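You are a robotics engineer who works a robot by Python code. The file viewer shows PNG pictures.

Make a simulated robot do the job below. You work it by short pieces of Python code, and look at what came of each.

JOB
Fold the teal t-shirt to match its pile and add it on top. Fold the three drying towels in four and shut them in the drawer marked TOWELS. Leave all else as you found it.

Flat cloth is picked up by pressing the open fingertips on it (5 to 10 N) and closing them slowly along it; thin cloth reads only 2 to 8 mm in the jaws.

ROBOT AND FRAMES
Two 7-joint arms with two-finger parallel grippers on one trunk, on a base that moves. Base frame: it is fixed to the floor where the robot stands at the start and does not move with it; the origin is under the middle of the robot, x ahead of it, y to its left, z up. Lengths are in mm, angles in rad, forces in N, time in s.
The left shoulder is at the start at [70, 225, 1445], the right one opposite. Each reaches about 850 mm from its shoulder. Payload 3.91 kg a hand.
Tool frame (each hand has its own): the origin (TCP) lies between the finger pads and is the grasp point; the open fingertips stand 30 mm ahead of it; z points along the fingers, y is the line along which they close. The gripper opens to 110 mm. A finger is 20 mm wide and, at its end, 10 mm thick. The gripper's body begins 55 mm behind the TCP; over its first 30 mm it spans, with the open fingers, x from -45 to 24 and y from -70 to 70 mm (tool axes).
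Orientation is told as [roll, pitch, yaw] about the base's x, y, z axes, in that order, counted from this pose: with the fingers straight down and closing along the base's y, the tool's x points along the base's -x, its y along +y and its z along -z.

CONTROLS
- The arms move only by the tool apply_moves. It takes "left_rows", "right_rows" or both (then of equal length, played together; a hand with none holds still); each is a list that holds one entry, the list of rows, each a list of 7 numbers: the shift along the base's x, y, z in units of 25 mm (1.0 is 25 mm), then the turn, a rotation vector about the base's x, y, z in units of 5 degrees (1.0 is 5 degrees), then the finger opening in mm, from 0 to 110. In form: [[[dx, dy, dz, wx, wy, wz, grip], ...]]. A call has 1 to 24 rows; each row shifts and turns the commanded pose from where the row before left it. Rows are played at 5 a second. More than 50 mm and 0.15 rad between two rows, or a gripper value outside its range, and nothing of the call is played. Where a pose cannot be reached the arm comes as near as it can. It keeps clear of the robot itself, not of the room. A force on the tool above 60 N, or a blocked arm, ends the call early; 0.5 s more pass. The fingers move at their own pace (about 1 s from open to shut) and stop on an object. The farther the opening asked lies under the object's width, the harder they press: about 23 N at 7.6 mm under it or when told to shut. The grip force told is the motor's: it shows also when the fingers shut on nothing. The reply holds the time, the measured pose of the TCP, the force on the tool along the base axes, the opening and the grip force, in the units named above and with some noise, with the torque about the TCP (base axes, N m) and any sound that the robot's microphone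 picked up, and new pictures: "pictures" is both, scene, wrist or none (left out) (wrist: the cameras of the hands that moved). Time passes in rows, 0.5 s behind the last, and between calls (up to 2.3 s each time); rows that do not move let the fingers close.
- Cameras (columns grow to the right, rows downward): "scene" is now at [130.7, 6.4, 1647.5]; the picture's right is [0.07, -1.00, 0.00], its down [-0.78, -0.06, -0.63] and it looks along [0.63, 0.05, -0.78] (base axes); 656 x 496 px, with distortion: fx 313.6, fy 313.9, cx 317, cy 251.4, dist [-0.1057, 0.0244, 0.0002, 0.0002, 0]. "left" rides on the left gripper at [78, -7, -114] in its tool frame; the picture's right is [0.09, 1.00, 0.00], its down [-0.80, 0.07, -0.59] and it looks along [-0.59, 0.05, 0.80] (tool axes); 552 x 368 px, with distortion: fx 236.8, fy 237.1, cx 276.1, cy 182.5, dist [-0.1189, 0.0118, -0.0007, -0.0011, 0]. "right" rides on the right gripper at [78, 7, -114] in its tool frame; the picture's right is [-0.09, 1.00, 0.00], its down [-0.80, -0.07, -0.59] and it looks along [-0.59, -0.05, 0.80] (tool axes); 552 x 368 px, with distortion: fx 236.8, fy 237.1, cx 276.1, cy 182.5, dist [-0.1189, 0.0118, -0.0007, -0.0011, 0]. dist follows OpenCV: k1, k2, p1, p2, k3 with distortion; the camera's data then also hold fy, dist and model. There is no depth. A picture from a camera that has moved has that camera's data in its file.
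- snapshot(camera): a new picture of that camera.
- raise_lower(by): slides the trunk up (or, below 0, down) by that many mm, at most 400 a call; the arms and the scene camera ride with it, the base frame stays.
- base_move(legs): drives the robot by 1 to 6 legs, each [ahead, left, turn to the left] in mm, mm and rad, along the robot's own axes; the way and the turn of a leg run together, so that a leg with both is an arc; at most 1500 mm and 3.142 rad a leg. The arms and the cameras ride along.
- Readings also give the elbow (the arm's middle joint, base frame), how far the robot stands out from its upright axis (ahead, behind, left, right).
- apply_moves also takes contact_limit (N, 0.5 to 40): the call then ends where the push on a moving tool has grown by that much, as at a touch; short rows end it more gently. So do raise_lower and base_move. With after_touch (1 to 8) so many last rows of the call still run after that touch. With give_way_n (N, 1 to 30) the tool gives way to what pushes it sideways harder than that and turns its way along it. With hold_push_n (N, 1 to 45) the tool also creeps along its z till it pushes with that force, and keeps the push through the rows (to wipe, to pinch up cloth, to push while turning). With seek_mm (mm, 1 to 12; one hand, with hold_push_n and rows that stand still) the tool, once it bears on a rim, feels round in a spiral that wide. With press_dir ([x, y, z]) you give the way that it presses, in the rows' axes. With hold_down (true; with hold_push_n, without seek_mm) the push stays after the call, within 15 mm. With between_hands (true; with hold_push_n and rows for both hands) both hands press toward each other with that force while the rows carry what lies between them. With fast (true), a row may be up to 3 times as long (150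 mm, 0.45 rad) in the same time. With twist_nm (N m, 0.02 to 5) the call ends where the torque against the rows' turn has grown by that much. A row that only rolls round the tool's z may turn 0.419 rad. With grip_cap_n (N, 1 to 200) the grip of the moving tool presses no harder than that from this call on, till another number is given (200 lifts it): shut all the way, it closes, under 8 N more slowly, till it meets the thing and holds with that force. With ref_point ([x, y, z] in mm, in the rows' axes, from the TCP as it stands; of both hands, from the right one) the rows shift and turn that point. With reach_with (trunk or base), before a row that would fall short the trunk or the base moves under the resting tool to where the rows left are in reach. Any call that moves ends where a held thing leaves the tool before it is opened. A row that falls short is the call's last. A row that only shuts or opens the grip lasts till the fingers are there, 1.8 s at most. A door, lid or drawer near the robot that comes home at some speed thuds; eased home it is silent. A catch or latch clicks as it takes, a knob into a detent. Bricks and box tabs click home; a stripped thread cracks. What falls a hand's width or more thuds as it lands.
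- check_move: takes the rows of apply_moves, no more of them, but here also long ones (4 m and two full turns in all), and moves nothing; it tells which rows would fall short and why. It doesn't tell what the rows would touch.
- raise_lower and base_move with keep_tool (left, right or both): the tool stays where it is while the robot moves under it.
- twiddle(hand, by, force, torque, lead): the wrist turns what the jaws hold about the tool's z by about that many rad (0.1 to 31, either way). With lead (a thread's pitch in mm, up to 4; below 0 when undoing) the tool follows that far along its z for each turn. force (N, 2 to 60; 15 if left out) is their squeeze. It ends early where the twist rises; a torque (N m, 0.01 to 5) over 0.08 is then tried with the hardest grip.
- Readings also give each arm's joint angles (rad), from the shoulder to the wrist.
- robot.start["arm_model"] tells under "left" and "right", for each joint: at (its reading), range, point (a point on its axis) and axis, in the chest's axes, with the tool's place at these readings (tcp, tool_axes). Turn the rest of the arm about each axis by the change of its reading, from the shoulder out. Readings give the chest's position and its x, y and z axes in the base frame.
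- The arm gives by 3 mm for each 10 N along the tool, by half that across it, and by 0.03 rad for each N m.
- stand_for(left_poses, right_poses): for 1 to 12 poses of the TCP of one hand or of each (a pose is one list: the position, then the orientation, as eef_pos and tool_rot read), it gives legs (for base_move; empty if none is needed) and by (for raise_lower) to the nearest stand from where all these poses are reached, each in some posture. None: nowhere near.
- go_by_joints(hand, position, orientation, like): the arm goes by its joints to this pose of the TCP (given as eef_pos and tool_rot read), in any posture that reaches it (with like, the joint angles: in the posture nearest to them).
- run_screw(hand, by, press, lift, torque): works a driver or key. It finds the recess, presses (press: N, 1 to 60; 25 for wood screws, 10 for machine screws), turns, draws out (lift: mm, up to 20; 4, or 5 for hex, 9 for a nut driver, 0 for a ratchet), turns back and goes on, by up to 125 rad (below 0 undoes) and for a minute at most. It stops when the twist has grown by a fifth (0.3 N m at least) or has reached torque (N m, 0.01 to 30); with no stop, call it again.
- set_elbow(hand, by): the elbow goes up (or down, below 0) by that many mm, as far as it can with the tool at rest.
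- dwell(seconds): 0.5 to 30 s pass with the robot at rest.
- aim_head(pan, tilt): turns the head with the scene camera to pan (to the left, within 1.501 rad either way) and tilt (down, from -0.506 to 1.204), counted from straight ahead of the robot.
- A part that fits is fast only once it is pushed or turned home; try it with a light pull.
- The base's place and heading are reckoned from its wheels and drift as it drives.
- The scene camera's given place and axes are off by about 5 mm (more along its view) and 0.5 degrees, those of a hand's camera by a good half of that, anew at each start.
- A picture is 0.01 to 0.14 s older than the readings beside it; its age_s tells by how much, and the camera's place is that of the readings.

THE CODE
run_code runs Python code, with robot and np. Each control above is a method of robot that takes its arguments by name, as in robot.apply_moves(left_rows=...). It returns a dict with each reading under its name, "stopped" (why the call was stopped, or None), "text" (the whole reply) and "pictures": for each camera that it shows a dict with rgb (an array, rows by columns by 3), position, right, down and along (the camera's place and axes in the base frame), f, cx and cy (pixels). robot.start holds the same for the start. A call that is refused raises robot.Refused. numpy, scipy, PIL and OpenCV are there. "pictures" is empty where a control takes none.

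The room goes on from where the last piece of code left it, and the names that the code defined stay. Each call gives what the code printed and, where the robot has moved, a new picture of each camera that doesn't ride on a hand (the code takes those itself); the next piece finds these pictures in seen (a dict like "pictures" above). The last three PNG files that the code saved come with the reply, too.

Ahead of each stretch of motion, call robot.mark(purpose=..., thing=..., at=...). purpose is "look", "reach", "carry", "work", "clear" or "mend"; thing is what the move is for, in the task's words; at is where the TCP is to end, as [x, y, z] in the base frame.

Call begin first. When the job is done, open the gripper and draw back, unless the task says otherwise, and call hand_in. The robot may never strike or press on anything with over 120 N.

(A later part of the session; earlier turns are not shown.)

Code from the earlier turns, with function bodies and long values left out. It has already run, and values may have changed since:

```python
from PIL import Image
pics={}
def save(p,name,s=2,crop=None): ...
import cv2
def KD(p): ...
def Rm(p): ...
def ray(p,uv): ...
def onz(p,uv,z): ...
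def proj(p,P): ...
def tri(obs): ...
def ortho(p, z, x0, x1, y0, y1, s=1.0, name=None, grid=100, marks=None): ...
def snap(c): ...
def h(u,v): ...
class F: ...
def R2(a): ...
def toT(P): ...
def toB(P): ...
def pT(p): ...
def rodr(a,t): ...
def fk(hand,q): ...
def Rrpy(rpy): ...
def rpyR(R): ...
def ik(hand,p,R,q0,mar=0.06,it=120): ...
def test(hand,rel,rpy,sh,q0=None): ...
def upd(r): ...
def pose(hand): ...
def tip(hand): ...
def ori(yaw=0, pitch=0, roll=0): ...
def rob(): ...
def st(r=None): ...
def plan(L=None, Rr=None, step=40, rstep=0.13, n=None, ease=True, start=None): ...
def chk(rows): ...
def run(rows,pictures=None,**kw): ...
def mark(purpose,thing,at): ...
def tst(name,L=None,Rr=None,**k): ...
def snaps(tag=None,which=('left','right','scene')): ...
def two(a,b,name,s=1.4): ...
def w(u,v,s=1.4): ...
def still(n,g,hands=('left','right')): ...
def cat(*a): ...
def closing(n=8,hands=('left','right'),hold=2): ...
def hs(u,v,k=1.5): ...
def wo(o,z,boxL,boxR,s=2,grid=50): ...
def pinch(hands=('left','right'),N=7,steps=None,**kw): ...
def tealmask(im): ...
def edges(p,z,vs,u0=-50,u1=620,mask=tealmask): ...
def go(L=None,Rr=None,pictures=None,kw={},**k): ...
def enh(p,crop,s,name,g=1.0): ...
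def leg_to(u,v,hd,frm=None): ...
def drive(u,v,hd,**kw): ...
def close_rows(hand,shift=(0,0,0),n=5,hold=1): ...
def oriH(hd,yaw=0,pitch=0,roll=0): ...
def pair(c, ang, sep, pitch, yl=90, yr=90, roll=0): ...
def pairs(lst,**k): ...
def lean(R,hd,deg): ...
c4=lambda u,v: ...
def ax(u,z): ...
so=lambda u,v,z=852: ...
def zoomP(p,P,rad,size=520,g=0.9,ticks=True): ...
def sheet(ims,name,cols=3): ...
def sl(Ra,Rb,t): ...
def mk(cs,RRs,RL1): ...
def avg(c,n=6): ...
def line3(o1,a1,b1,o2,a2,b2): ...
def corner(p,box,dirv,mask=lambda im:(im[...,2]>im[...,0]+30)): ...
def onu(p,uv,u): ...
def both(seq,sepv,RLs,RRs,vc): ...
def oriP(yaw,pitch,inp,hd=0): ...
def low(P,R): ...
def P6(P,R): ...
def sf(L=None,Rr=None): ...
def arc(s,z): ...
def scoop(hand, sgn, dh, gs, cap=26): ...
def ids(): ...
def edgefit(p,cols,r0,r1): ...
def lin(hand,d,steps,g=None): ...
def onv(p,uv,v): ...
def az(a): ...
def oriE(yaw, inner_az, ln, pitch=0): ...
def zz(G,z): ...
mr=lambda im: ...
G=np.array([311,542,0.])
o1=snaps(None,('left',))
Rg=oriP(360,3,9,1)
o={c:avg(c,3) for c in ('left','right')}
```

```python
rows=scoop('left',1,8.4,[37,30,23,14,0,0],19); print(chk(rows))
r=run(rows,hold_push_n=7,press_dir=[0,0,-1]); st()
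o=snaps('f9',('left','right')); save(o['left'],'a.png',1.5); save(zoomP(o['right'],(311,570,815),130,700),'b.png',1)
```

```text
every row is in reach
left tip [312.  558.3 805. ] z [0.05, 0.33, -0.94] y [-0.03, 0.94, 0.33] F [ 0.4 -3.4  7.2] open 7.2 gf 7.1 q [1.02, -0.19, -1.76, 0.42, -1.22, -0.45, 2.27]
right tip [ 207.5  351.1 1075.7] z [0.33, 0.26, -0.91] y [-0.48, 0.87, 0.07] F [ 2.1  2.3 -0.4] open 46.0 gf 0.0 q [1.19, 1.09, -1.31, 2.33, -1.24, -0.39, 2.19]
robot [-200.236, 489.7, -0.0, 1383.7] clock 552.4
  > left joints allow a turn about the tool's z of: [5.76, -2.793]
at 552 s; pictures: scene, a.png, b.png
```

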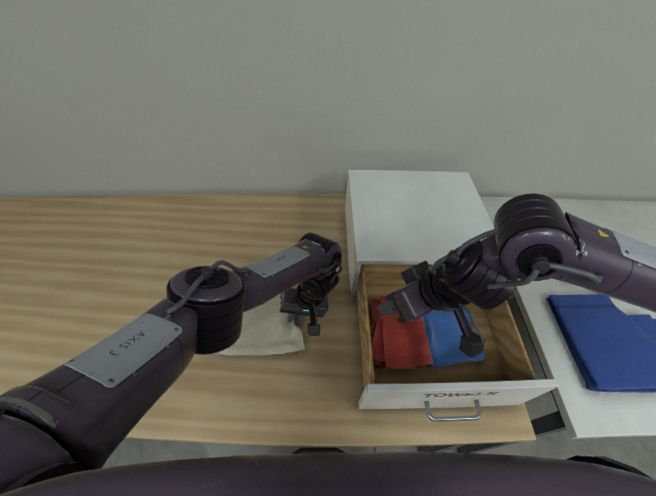

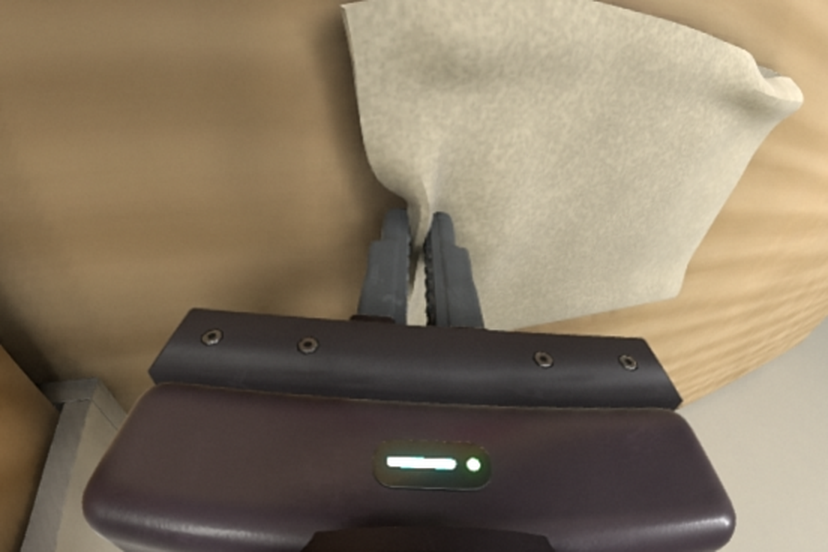

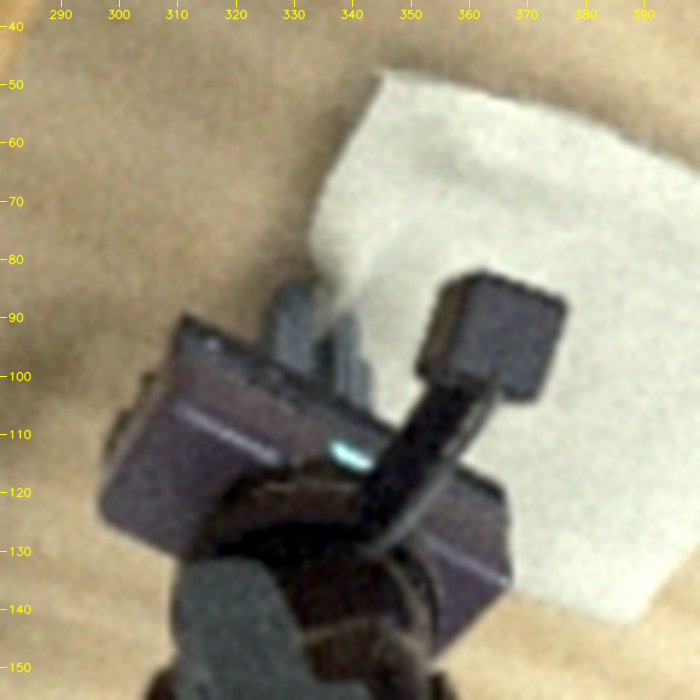

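```python
mark('work','fold the cream towel in four',(308,760,830))
go([((311,562,832),oriP(360,3,14,1),0),((311,580,862),oriP(360,4,8,1),0)],step=20)
o={c:avg(c,3) for c in ('left','right','scene')}; st(); save(o['left'],'a.png',1.5); save(zoomP(o['right'],(311,590,825),140,700),'b.png',1)
```

```text
left tip [310.4 581.2 861.1] z [0.07, 0.13, -0.99] y [-0.03, 0.99, 0.13] F [ 0.3 -1.8 -0.7] open 6.5 gf 4.2 q [1.11, 0.25, -1.62, 1.1, -1.27, -0.46, 2.42]
right tip [ 208.1  351.6 1075.5] z [0.33, 0.26, -0.91] y [-0.48, 0.87, 0.07] F [ 1.9  1.6 -1.2] open 46.0 gf 0.0 q [1.19, 1.1, -1.31, 2.34, -1.24, -0.39, 2.19]
robot [-200.335, 489.715, -0.0, 1383.6] clock 553.9
  > left joints allow a turn about the tool's z of: [5.934, -3.491]
at 554 s; pictures: scene, a.png, b.png
```

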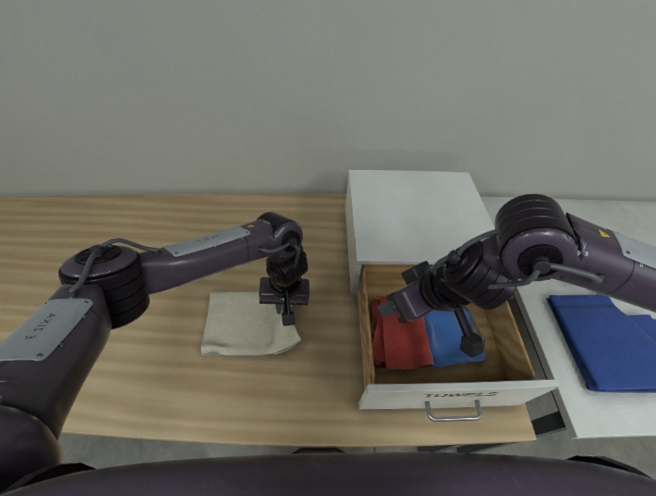

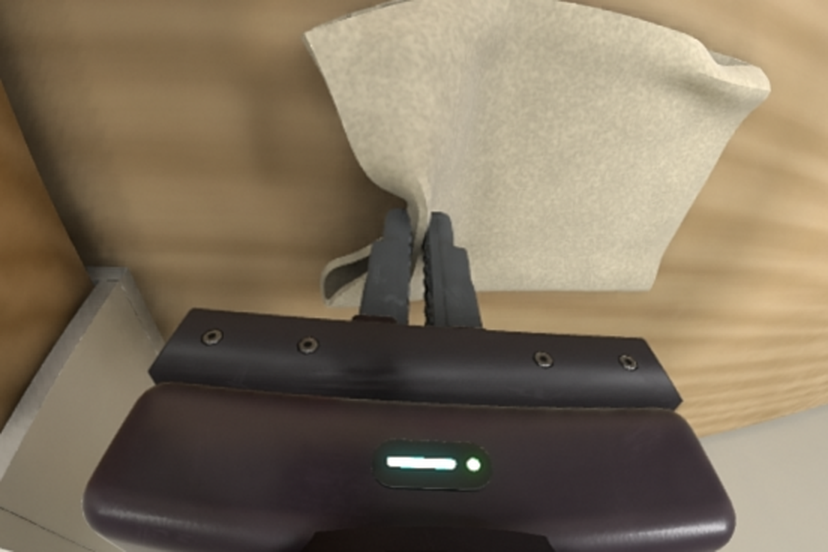

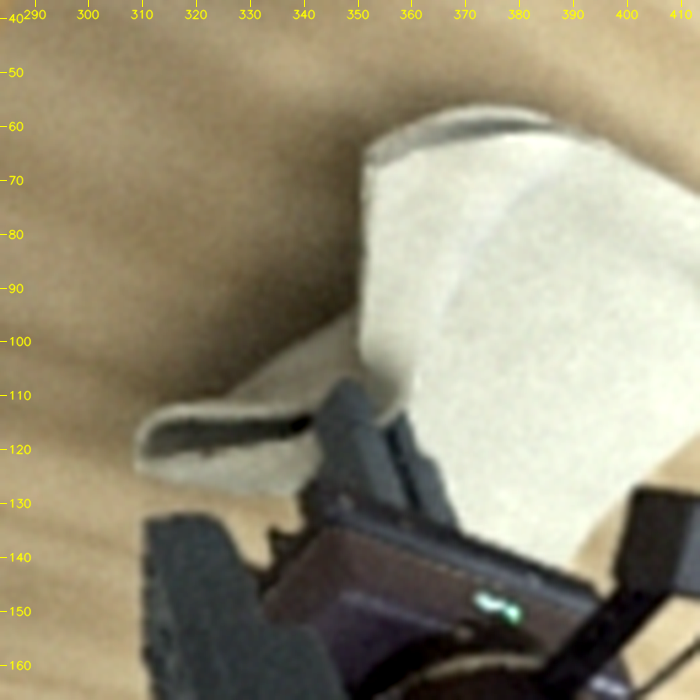

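```python
Lw=[((310,630,896),oriP(360,5,-5,1),0),((309,690,888),oriP(360,5,-22,1),0),((308,736,856),oriP(360,5,-38,1),0),((307,759,832),oriP(360,5,-42,1),0)]
go(Lw,step=24)
o=snaps('f10'); st(); two(o['left'],o['right'],'a.png'); ortho(o['scene'],812,160,460,560,900,2.5,'b.png',50)
```

```text
left tip [306.7 758.9 831.6] z [0.08, -0.67, -0.74] y [0.05, 0.75, -0.67] F [ 1.6  1.6 -2.5] open 6.1 gf 3.6 q [0.88, 0.78, -1.5, 0.84, -0.82, 0.65, 1.61]
right tip [ 208.   352.9 1075.7] z [0.33, 0.25, -0.91] y [-0.48, 0.87, 0.07] F [ 1.5 -0.  -1.4] open 46.0 gf 0.0 q [1.19, 1.1, -1.31, 2.33, -1.24, -0.39, 2.19]
robot [-200.335, 489.715, -0.0, 1384.0] clock 557.0
  > left joints allow a turn about the tool's z of: [5.585, -2.094]
at 557 s; pictures: scene, a.png, b.png
```

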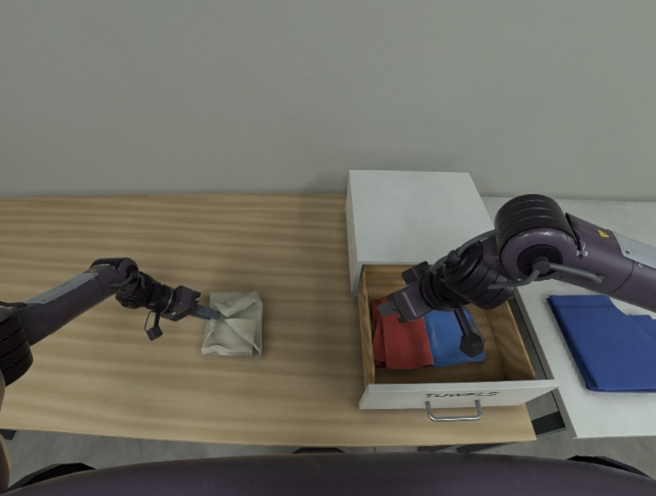

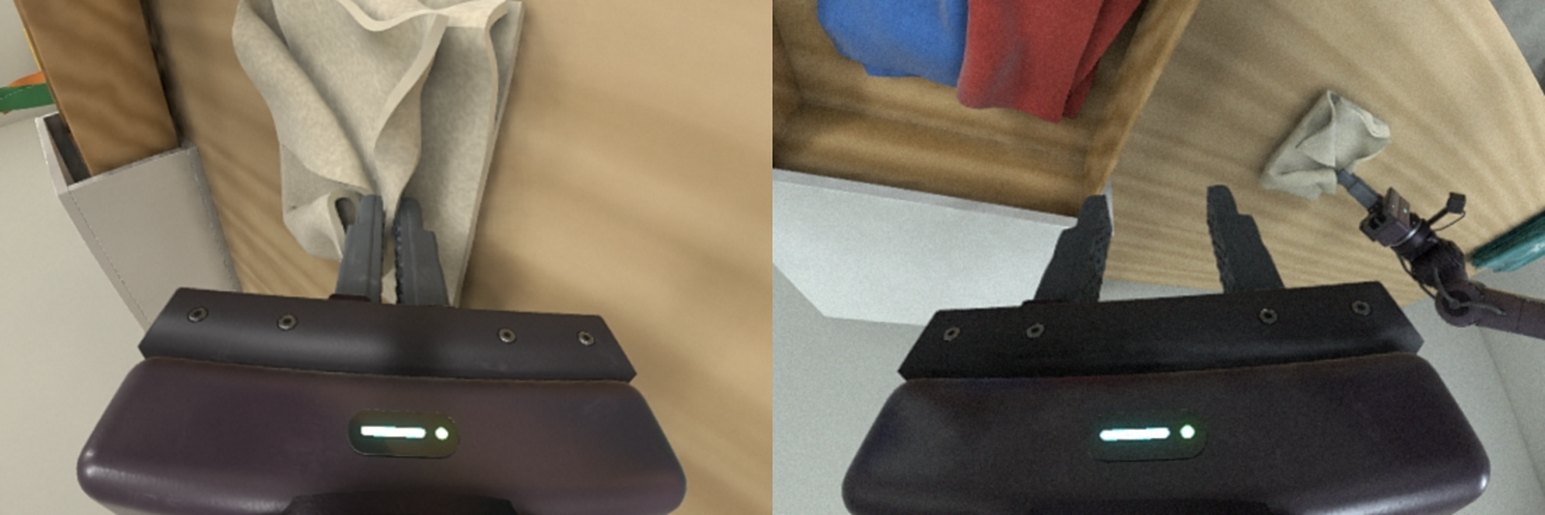

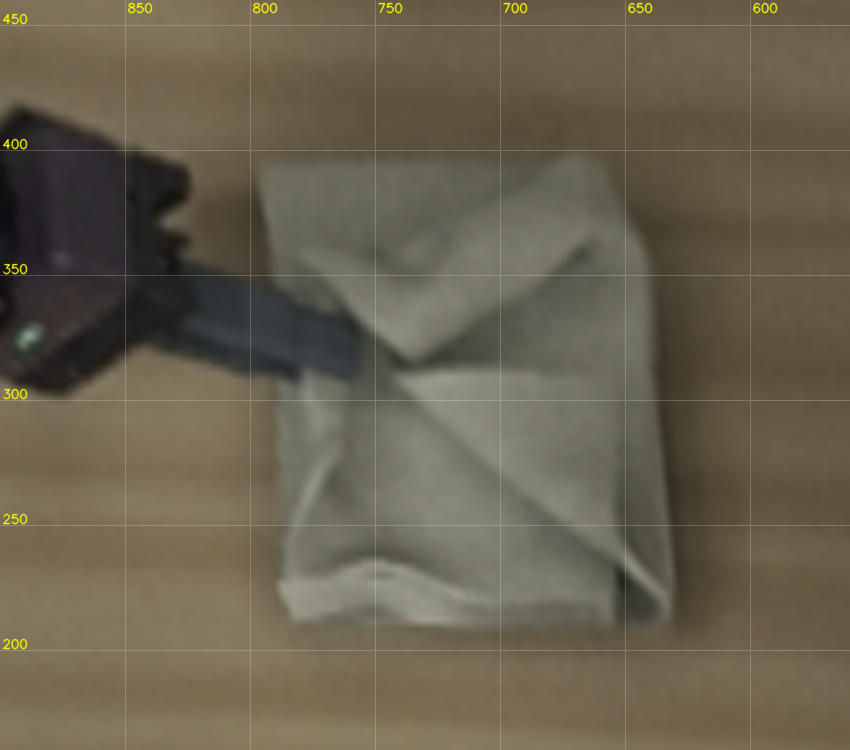

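```python
o={c:avg(c,6) for c in ('left','right','scene')}; pics['f10']=o
sheet([zoomP(o['right'],(305,715,820),125,750,1.2),zoomP(o['scene'],(305,715,820),125,750,1.2)],'a.png',2); enh(o['left'],(150,0,390,220),5,'b.png',1.2)
```

```text
at 557 s; pictures: a.png, b.png
```

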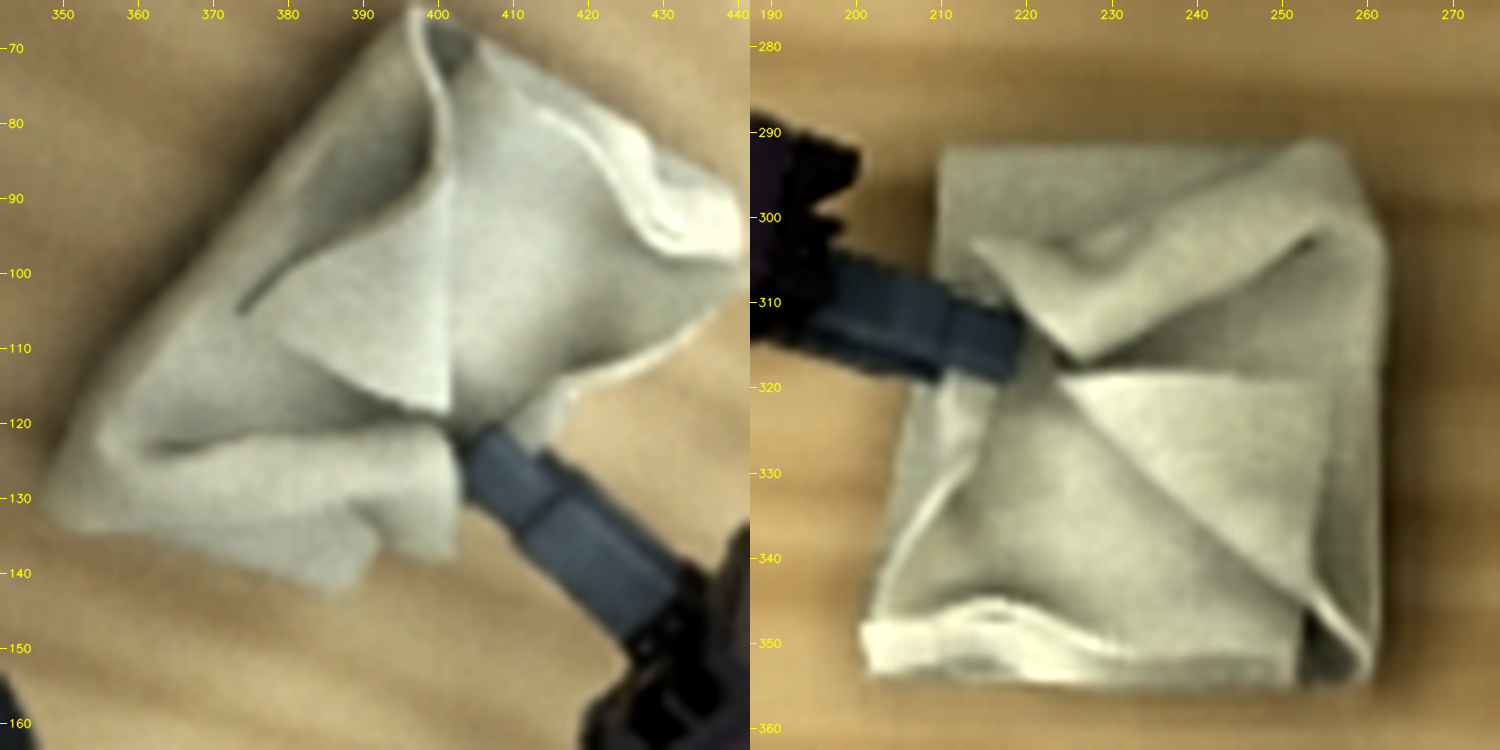

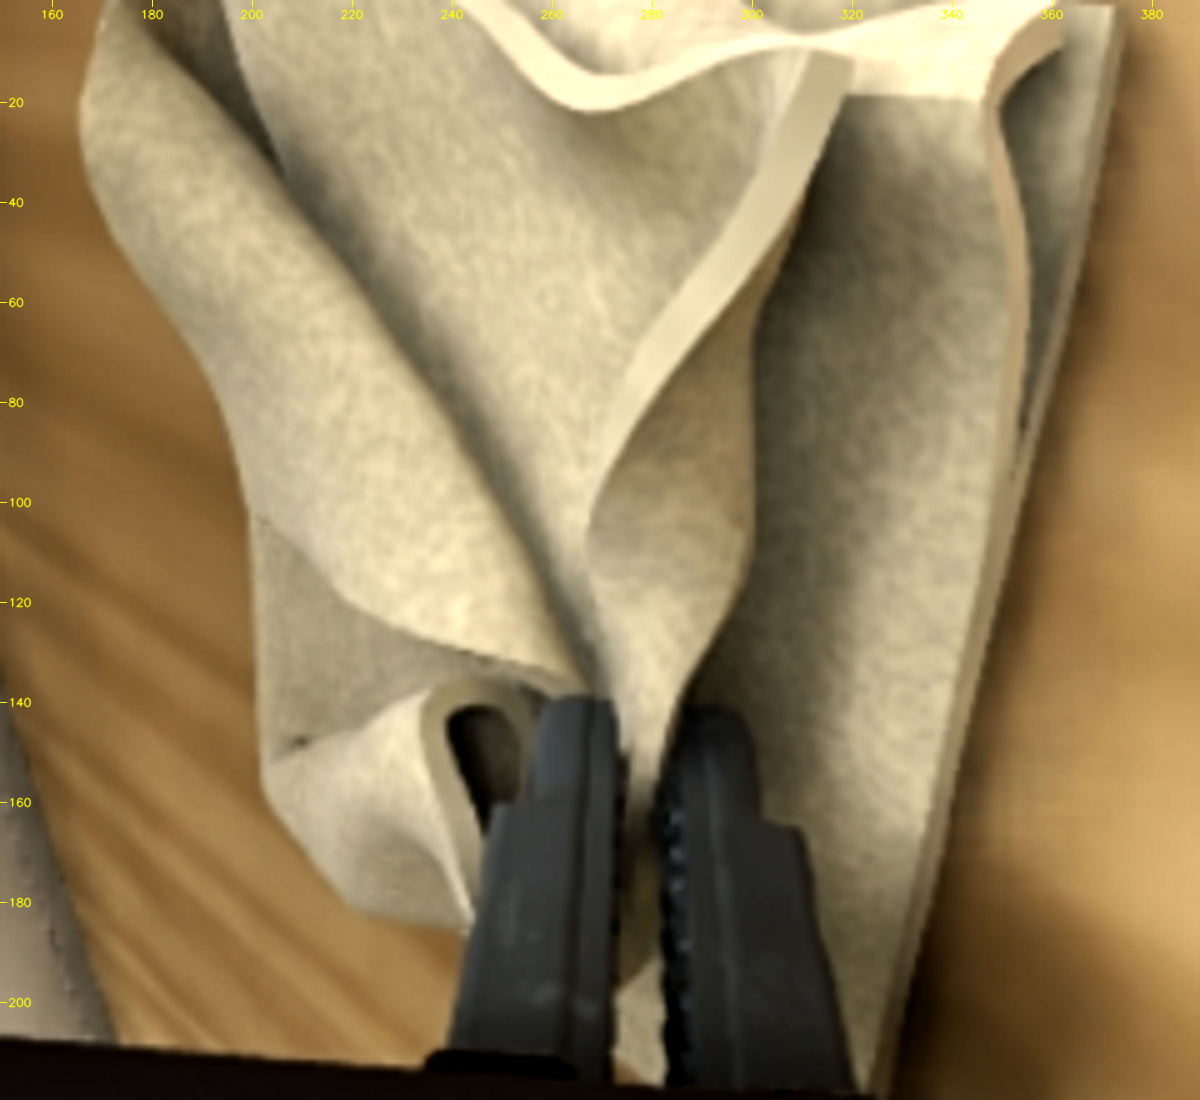

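```python
RL=pose('left')[1]
mark('clear','folded cream towel',(300,810,900))
r=run({'left_rows':[[0,0,-0.1,0,0,0,26.],[0,0,0,0,0,0,26.]]})
go([((307,797,832),RL,28),((305,812,870),oriP(360,5,-32),26),((300,790,925),oriP(360,5,-20),20)],step=28)
o={c:avg(c,4) for c in ('left','right','scene')}; pics['f11']=o; st()
sheet([zoomP(o['right'],(305,715,820),125,750,1.2),zoomP(o['scene'],(305,715,820),125,750,1.2)],'a.png',2); save(o['left'],'b.png',2); ortho(o['scene'],820,160,460,560,900,2.5,'c.png',50)
```

```text
left tip [300.2 789.9 924.9] z [0.08, -0.34, -0.94] y [0.03, 0.94, -0.34] F [ 0.3  2.7 -2.1] open 20.1 gf 0.0 q [1.1, 1.06, -1.5, 1.44, -1.0, 0.13, 1.88]
right tip [ 208.4  353.  1075.6] z [0.33, 0.25, -0.91] y [-0.48, 0.87, 0.07] F [ 1.7  1.8 -1.8] open 46.0 gf 0.0 q [1.19, 1.1, -1.31, 2.33, -1.24, -0.39, 2.19]
robot [-200.335, 489.715, -0.0, 1383.4] clock 559.9
  > left joints allow a turn about the tool's z of: [5.236, -1.222]
at 560 s; pictures: scene, a.png, b.png, c.png
```

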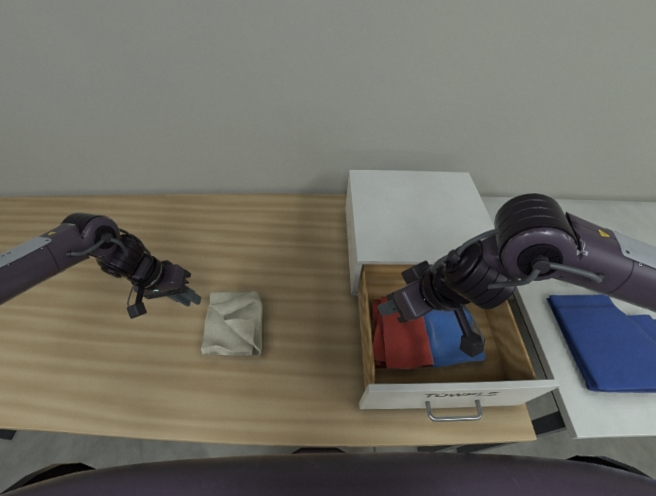

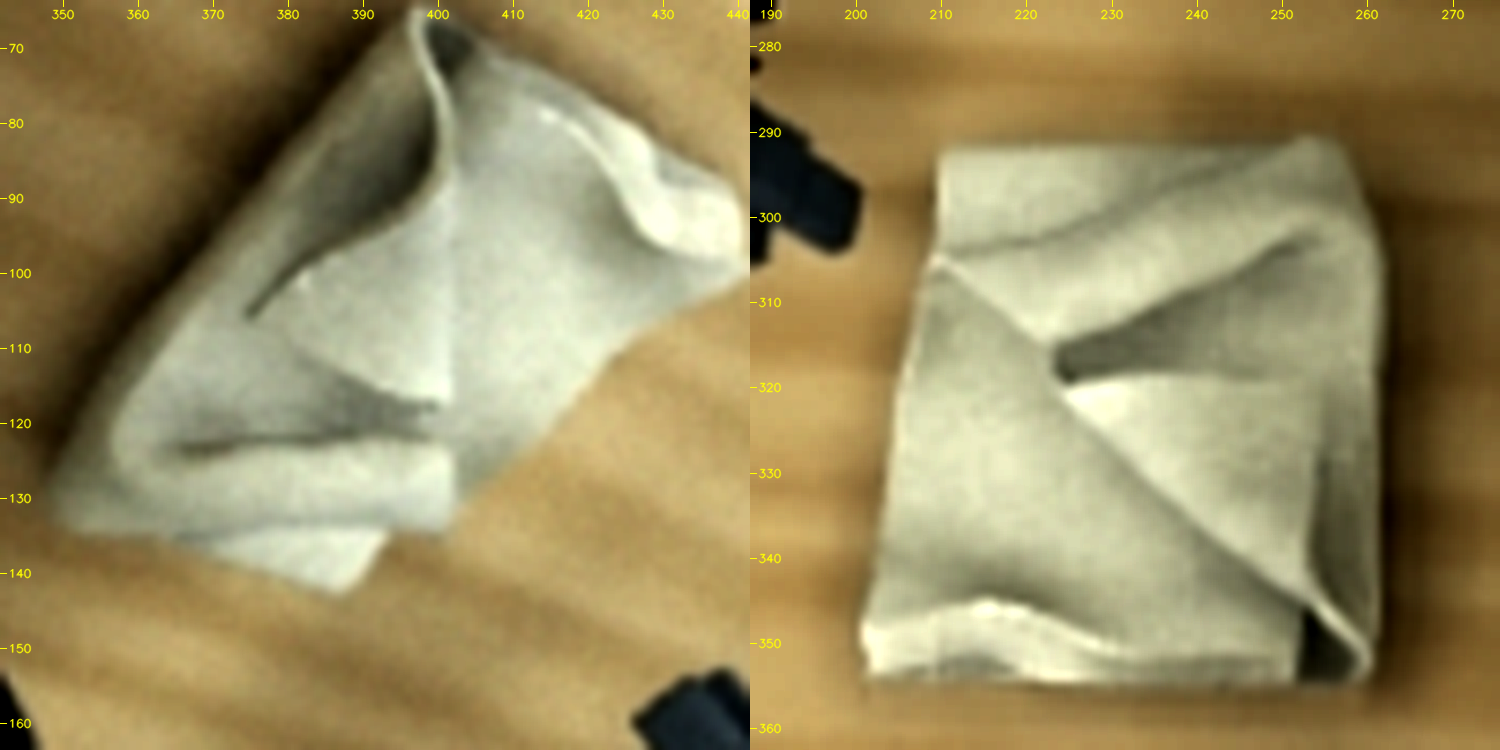

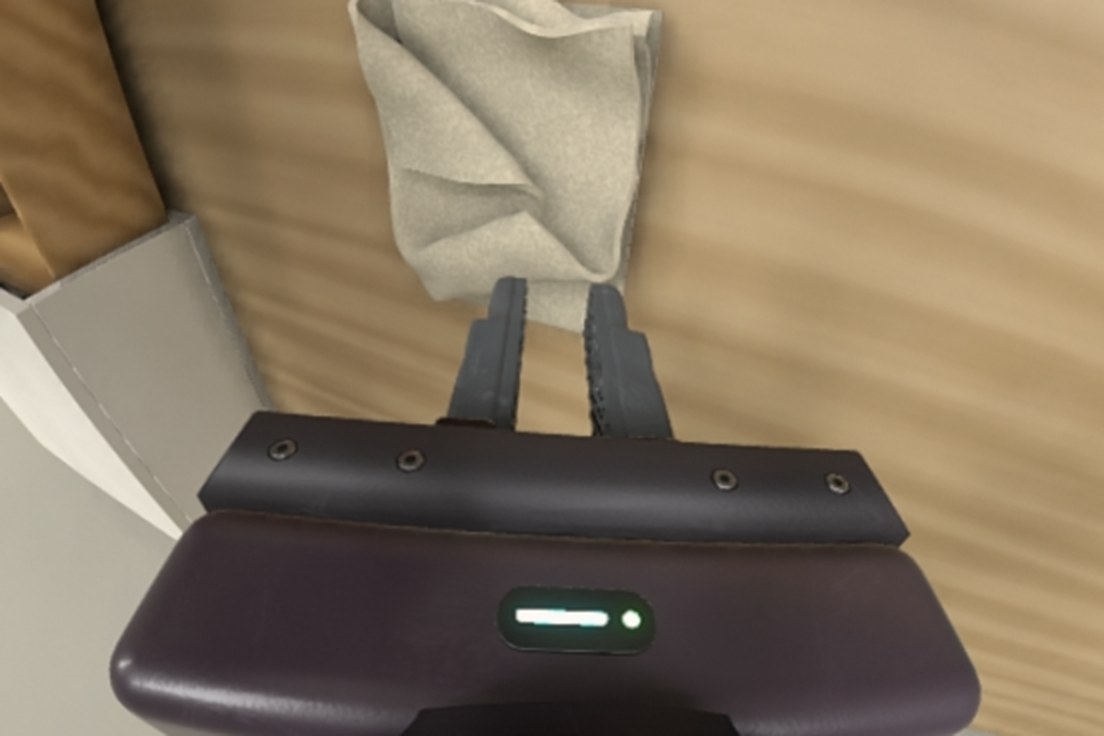

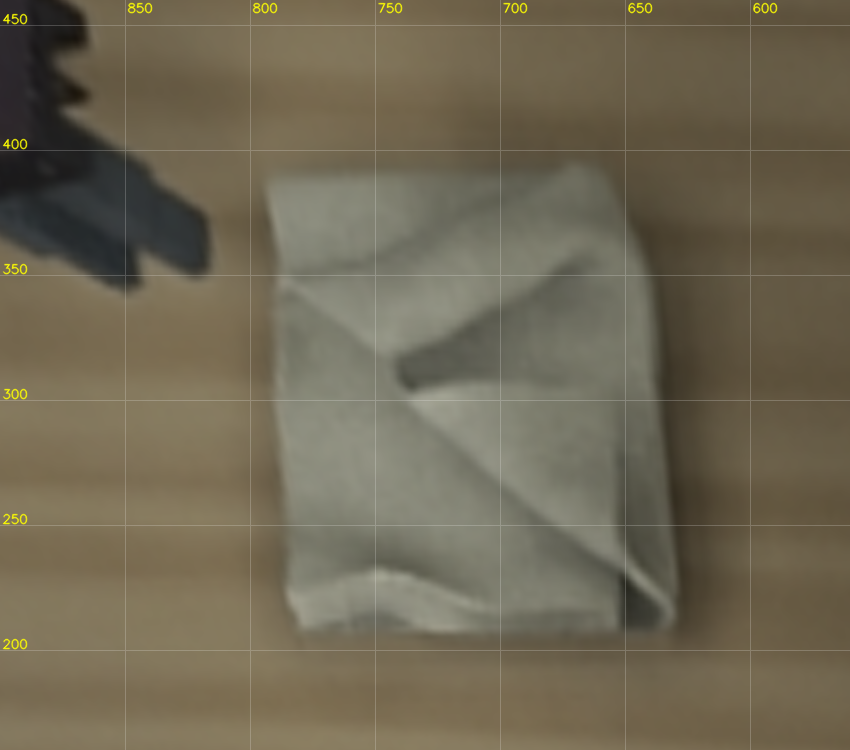

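```python
P={'tube corner':(h(527,212),(223,315),(401,122.5)),'near fold end':(h(536,188),(224.5,321.5),(401,118)),'near corner':(h(400,167),(255,320),(377,108)),'far fold end':(h(610,277),(209.5,305),(401.5,134.5)),'crease near':(h(352,6),(260,352),(397,66)),'tube root':(h(410,258),(254,302.5),(363,124))}
for k,(a,b_,c) in P.items(): print(k,*tri([(o['left'],a),(o['scene'],b_),(o['right'],c)]))
enh(o['left'],(160,0,345,175),6,'a.png',1.3)
```

```text
tube corner [311.6 741.  831.9] [array([-0.5, -1.8]), array([-0.7, -0.1]), array([-0.8,  0.3])]
near fold end [302.7 739.8 820.2] [array([-1.7, -1.6]), array([-1.2, -1.7]), array([-0.2, -1.7])]
near corner [302.4 656.2 824.4] [array([-1.2, -1.6]), array([-1.2, -0.5]), array([-1.1, -0.4])]
far fold end [345.4 788.  824.3] [array([-1.6, -0.1]), array([-1.1, -0.1]), array([-0.5, -0.5])]
crease near [217.6 631.9 813.4] [array([ 1. , -4.6]), array([ 0.4, -0. ]), array([-1.5,  2.2])]
tube root [354.2 661.4 828.4] [array([ 0.9, -5. ]), array([-0.1, -0.9]), array([-0.8,  1.7])]
at 560 s; pictures: a.png
```

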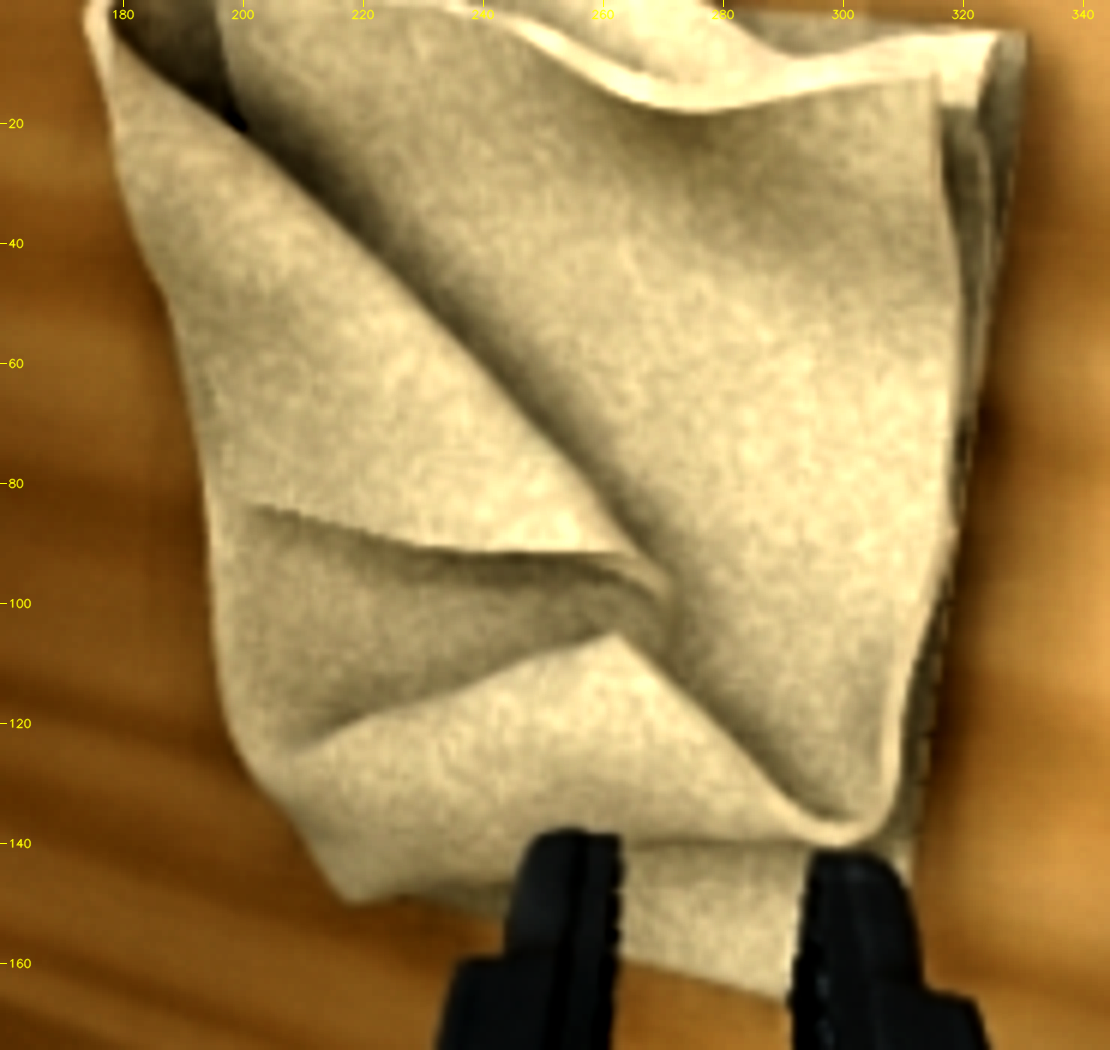

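```python
import inspect
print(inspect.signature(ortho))
o=snaps('g0'); st()
L=avg('left',6); Sc=avg('scene',6)
a=zoomP(L,(300,715,815),140,700); b=zoomP(Sc,(300,715,815),140,700)
sheet([a,b],'a.png',2)
Image.fromarray(o['scene']['rgb']).resize((1312,992),Image.LANCZOS).save('b.png')
ortho(L,820,180,430,590,840,3.2,'c.png',20)
```

```text
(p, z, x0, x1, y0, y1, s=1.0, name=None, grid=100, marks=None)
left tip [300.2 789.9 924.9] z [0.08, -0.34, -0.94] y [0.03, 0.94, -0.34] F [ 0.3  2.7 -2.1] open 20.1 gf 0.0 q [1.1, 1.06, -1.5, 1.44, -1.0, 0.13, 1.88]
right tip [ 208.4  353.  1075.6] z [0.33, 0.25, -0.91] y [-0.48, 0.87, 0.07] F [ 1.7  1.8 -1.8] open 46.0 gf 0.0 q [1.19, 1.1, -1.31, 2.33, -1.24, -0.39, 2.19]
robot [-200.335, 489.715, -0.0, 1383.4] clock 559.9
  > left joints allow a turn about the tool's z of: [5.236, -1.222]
at 560 s; pictures: a.png, b.png, c.png
```

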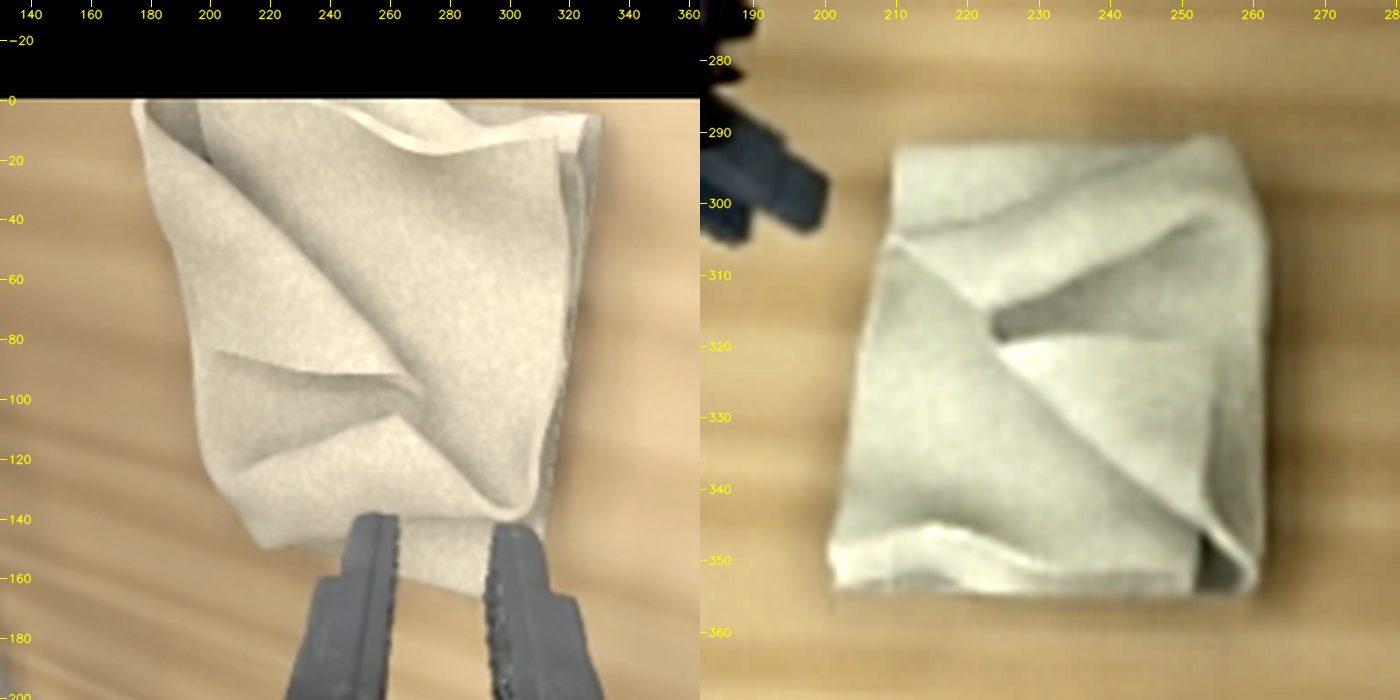

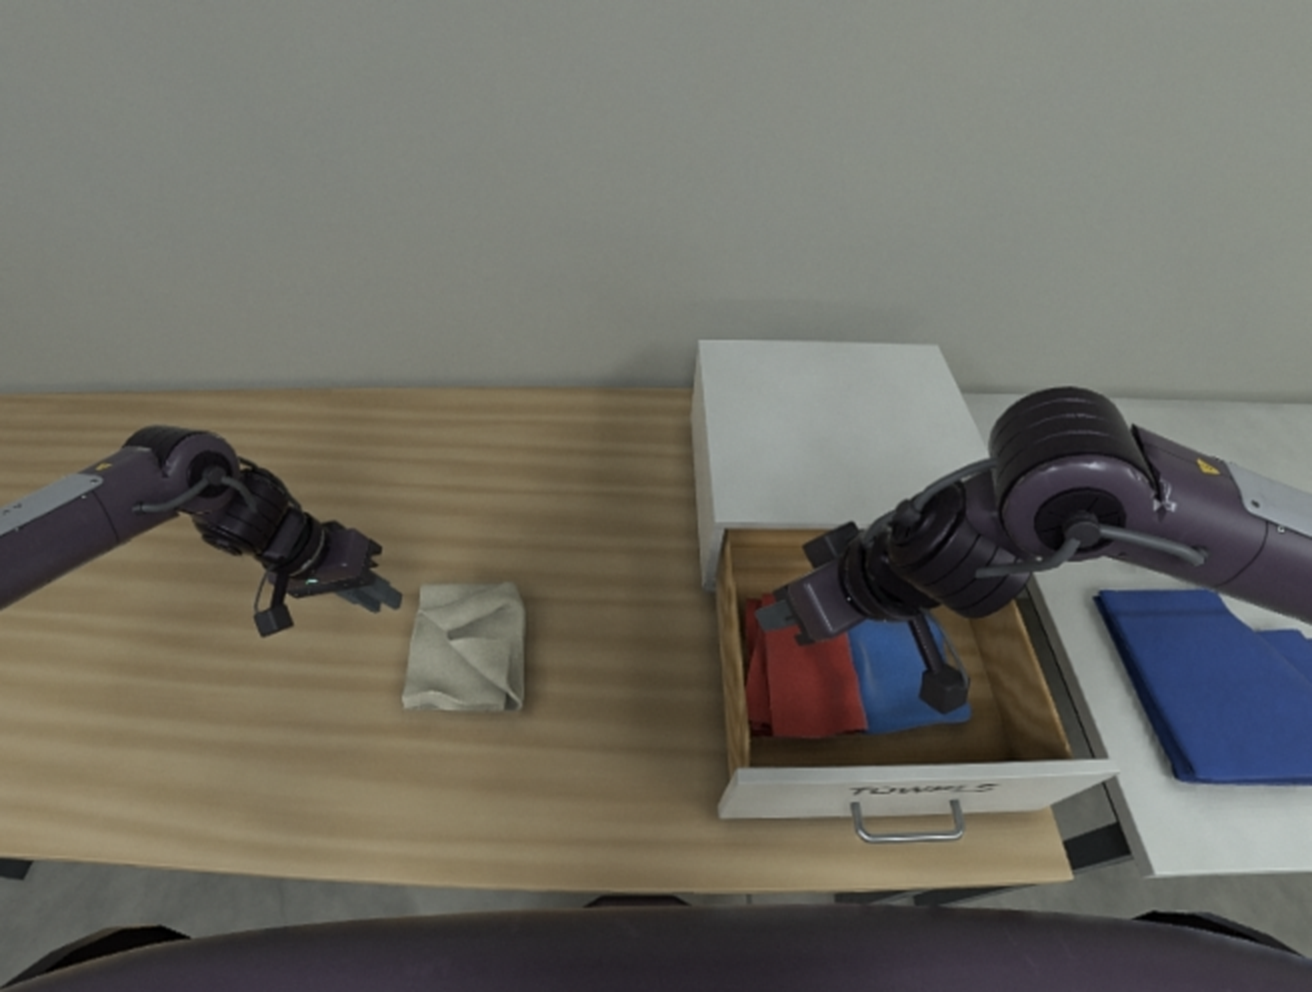

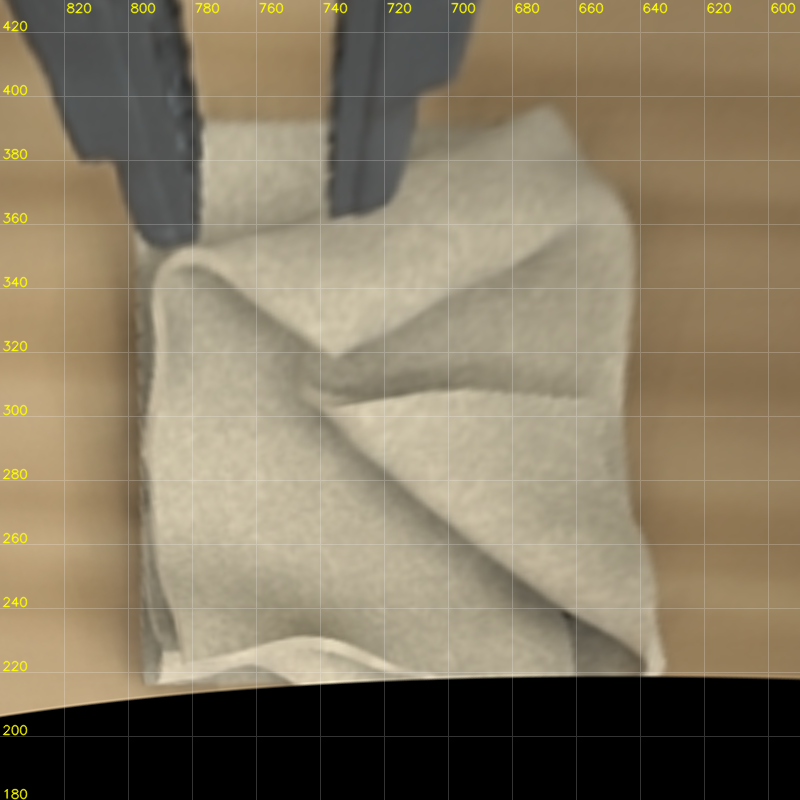

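```python
Rn=oriP(320,0,0)
mark('mend','cream towel',(322,662,880))
r=go([((316,700,885),oriP(335,2,-7),20),((322,662,848),Rn,20)])
st()
o=snaps('g1'); L=avg('left',4)
a=zoomP(L,(290,700,818),130,700); b=zoomP(o['scene'],(300,715,815),140,700)
sheet([a,b],'a.png',2)
ortho(L,820,180,430,590,840,3.2,'c.png',20)
```

```text
left tip [321.4 661.5 847.7] z [-0.0, -0.01, -1.0] y [0.64, 0.77, -0.0] F [ 0.8 -0.4 -1.3] open 20.1 gf 0.1 q [1.18, 0.46, -1.76, 1.13, -1.09, -0.16, 1.54]
right tip [ 208.1  351.9 1075.5] z [0.33, 0.26, -0.91] y [-0.48, 0.87, 0.07] F [ 0.9  2.5 -0.4] open 46.0 gf 0.1 q [1.19, 1.1, -1.31, 2.34, -1.24, -0.39, 2.19]
robot [-200.335, 489.715, -0.0, 1382.9] clock 562.5
  > left joints allow a turn about the tool's z of: [4.887, -4.363]
at 563 s; pictures: scene, a.png, c.png
```

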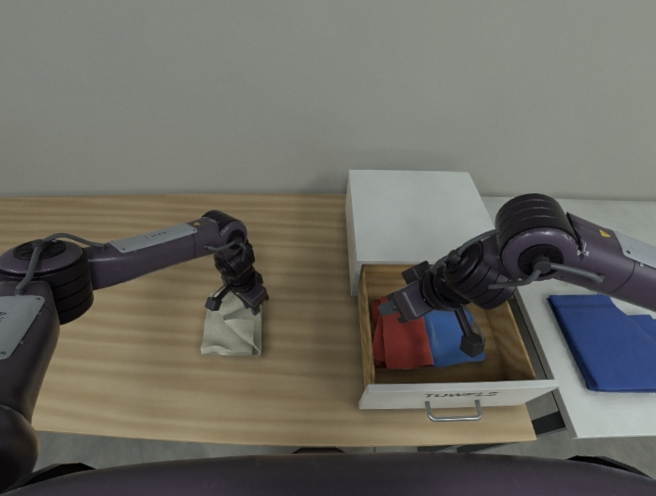

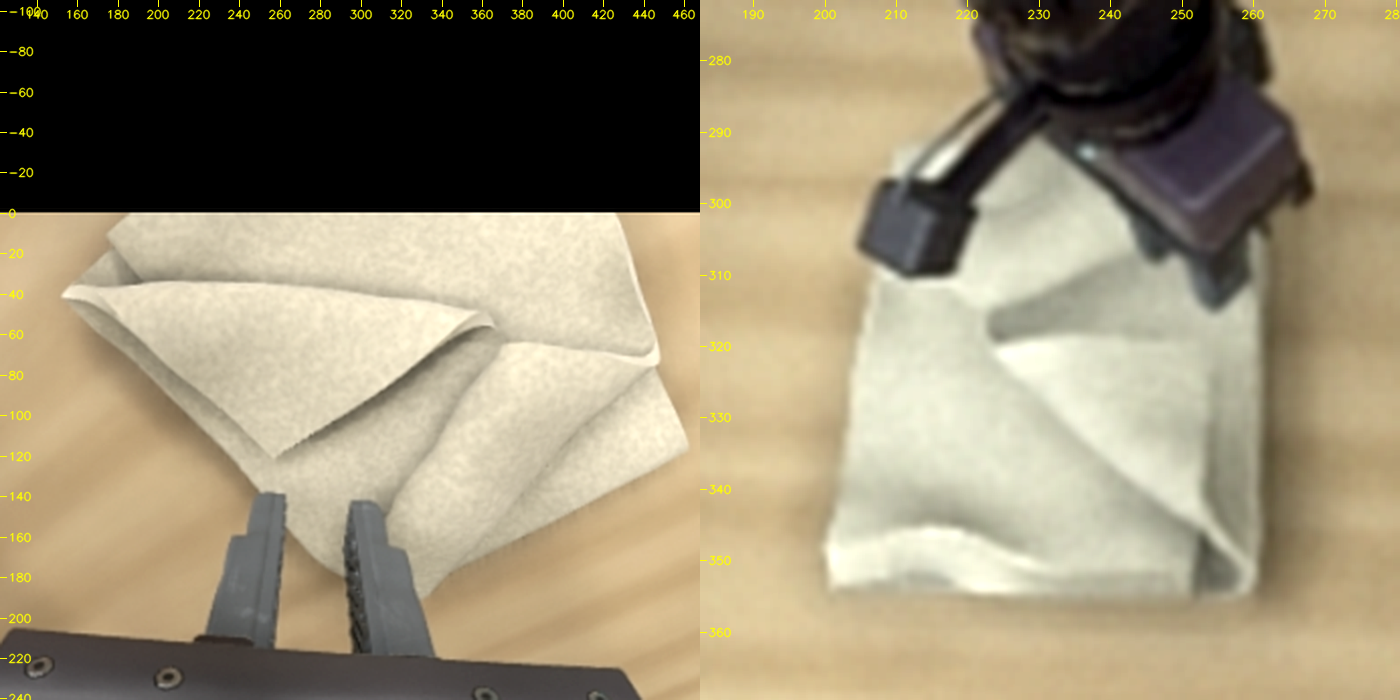

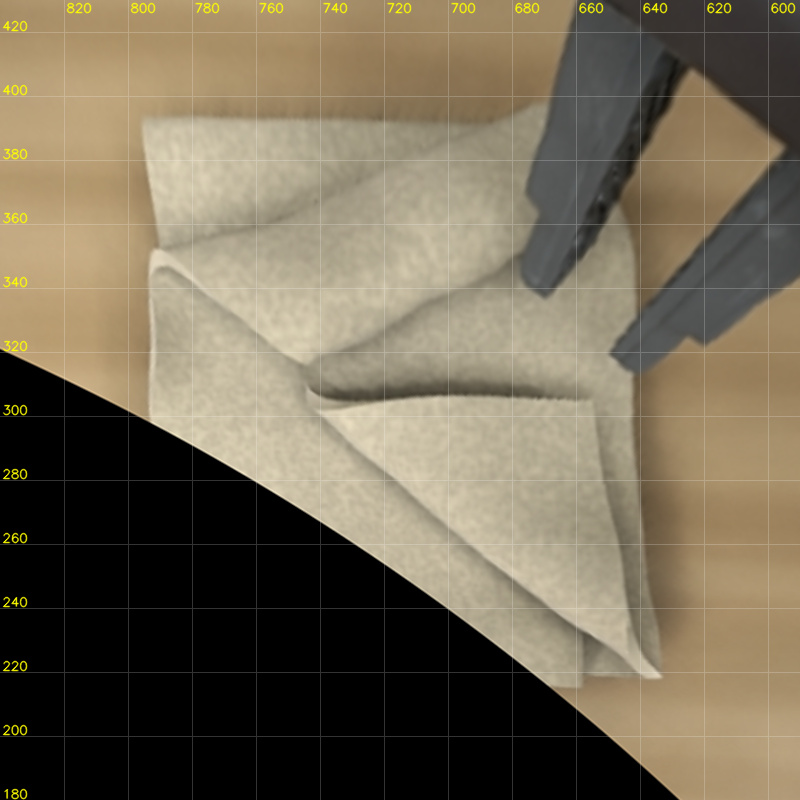

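```python
L1=L; 
L0=pics['g0']['left']; 
# average of earlier stills at the same pose
L0=dict(L0); L0['rgb']=np.mean([pics['g0']['left']['rgb'],pics['f11']['left']['rgb']],axis=0).astype(np.uint8)
def sweep(pa,pb,box,zs,s=1.5,win=5.0):
    C=[]
    for z in zs:
        ims=[]
        for p in(pa,pb):
            g=ortho(p,z,*box,s).astype(np.float32).mean(2); g=cv2.GaussianBlur(g,(0,0),0.8*s)-cv2.GaussianBlur(g,(0,0),4*s); ims.append(g)
        a,b=ims; f=lambda x:cv2.GaussianBlur(x,(0,0),win*s)
        C.append(f(a*b)/np.sqrt(f(a*a)*f(b*b)+1e-6))
    C=np.array(C); return np.array(zs)[C.argmax(0)],C.max(0)
box=(200,410,620,810); zs=np.arange(798,845,1.0)
H,Q=sweep(L0,L1,box,zs)
vs=list(range(790,630,-10))
print('    ',' '.join('%4d'%v for v in vs))
for u in range(390,215,-10):
    print('%4d'%u,' '.join(('%4d'%(H[int((410-u)*1.5),int((810-v)*1.5)]-800) if Q[int((410-u)*1.5),int((810-v)*1.5)]>0.55 else '   .') for v in vs))
```

```text
790  780  770  760  750  740  730  720  710  700  690  680  670  660  650  640
 390    .    .    .   32   11    .    .    .    .    .   28   26    .    .    .    .
 380    .    .   44   35   29    .    .    .    .   40   31   30    .    .    .    .
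 370   44   44   44   44    .    .    .    .    .   34   36    .    .    .    .    .
 360   42   42   43   24    .    .    .    .   38   38    .    .    .    .    .   21
 350   40   40   39   35   32   44    .    .   39   39   36   32    .    .   21   20
 340    .   33   36   38   38    .    .   40   39   29   32   32    .    .   19   18
 330   22    .   34   34   40   41   40   31   32   31   34   15    .    .   21   20
 320   23   23   33   34   37   38   32   32   33   37   36   32   21    .    .    .
 310   22    .   13   12   37   23   25   35   37   36   33   31   27   21   15   14
 300    .    .    .   13    .   23   25   33   38   35   32   29   27   21    .   13
 290    .    .    .    .    .   21   21   21   34   33   30   28   26    .    .   14
 280    .    .    .    .    .    .   20   20   21   22   30   29   27   37    .   13
 270    .    .    .    .    .    .    .    .   20   22   23   30   30   34    .   14
 260    .    .    .    .    .    .    .    .    .   22   23   24   33   34   36    .
 250    .    .    .    .    .    .    .    .    .    .   22   23   24   38   39    .
 240    .    .    .    .    .    .    .    .    .    .    .   23   25   26   38    .
 230    .    .    .    .    .    .    .    .    .    .    .    .   25   27    .    .
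 220    .    .    .    .    .    .    .    .    .    .    .    .    .    .    .   26
at 563 s; pictures: none, as the robot has not moved
```

```python
a=enh(L0,(165,0,345,175),4,None); b=enh(L1,(140,0,470,200),3.5,None)
Image.fromarray(a).save('a.png'); Image.fromarray(b).save('b.png')
print(L0['position'],L1['position'])
```

```text
(obs)
[ 210.2  833.2 1055.7] [257.  707.9 991.8]
at 563 s; pictures: a.png, b.png
```

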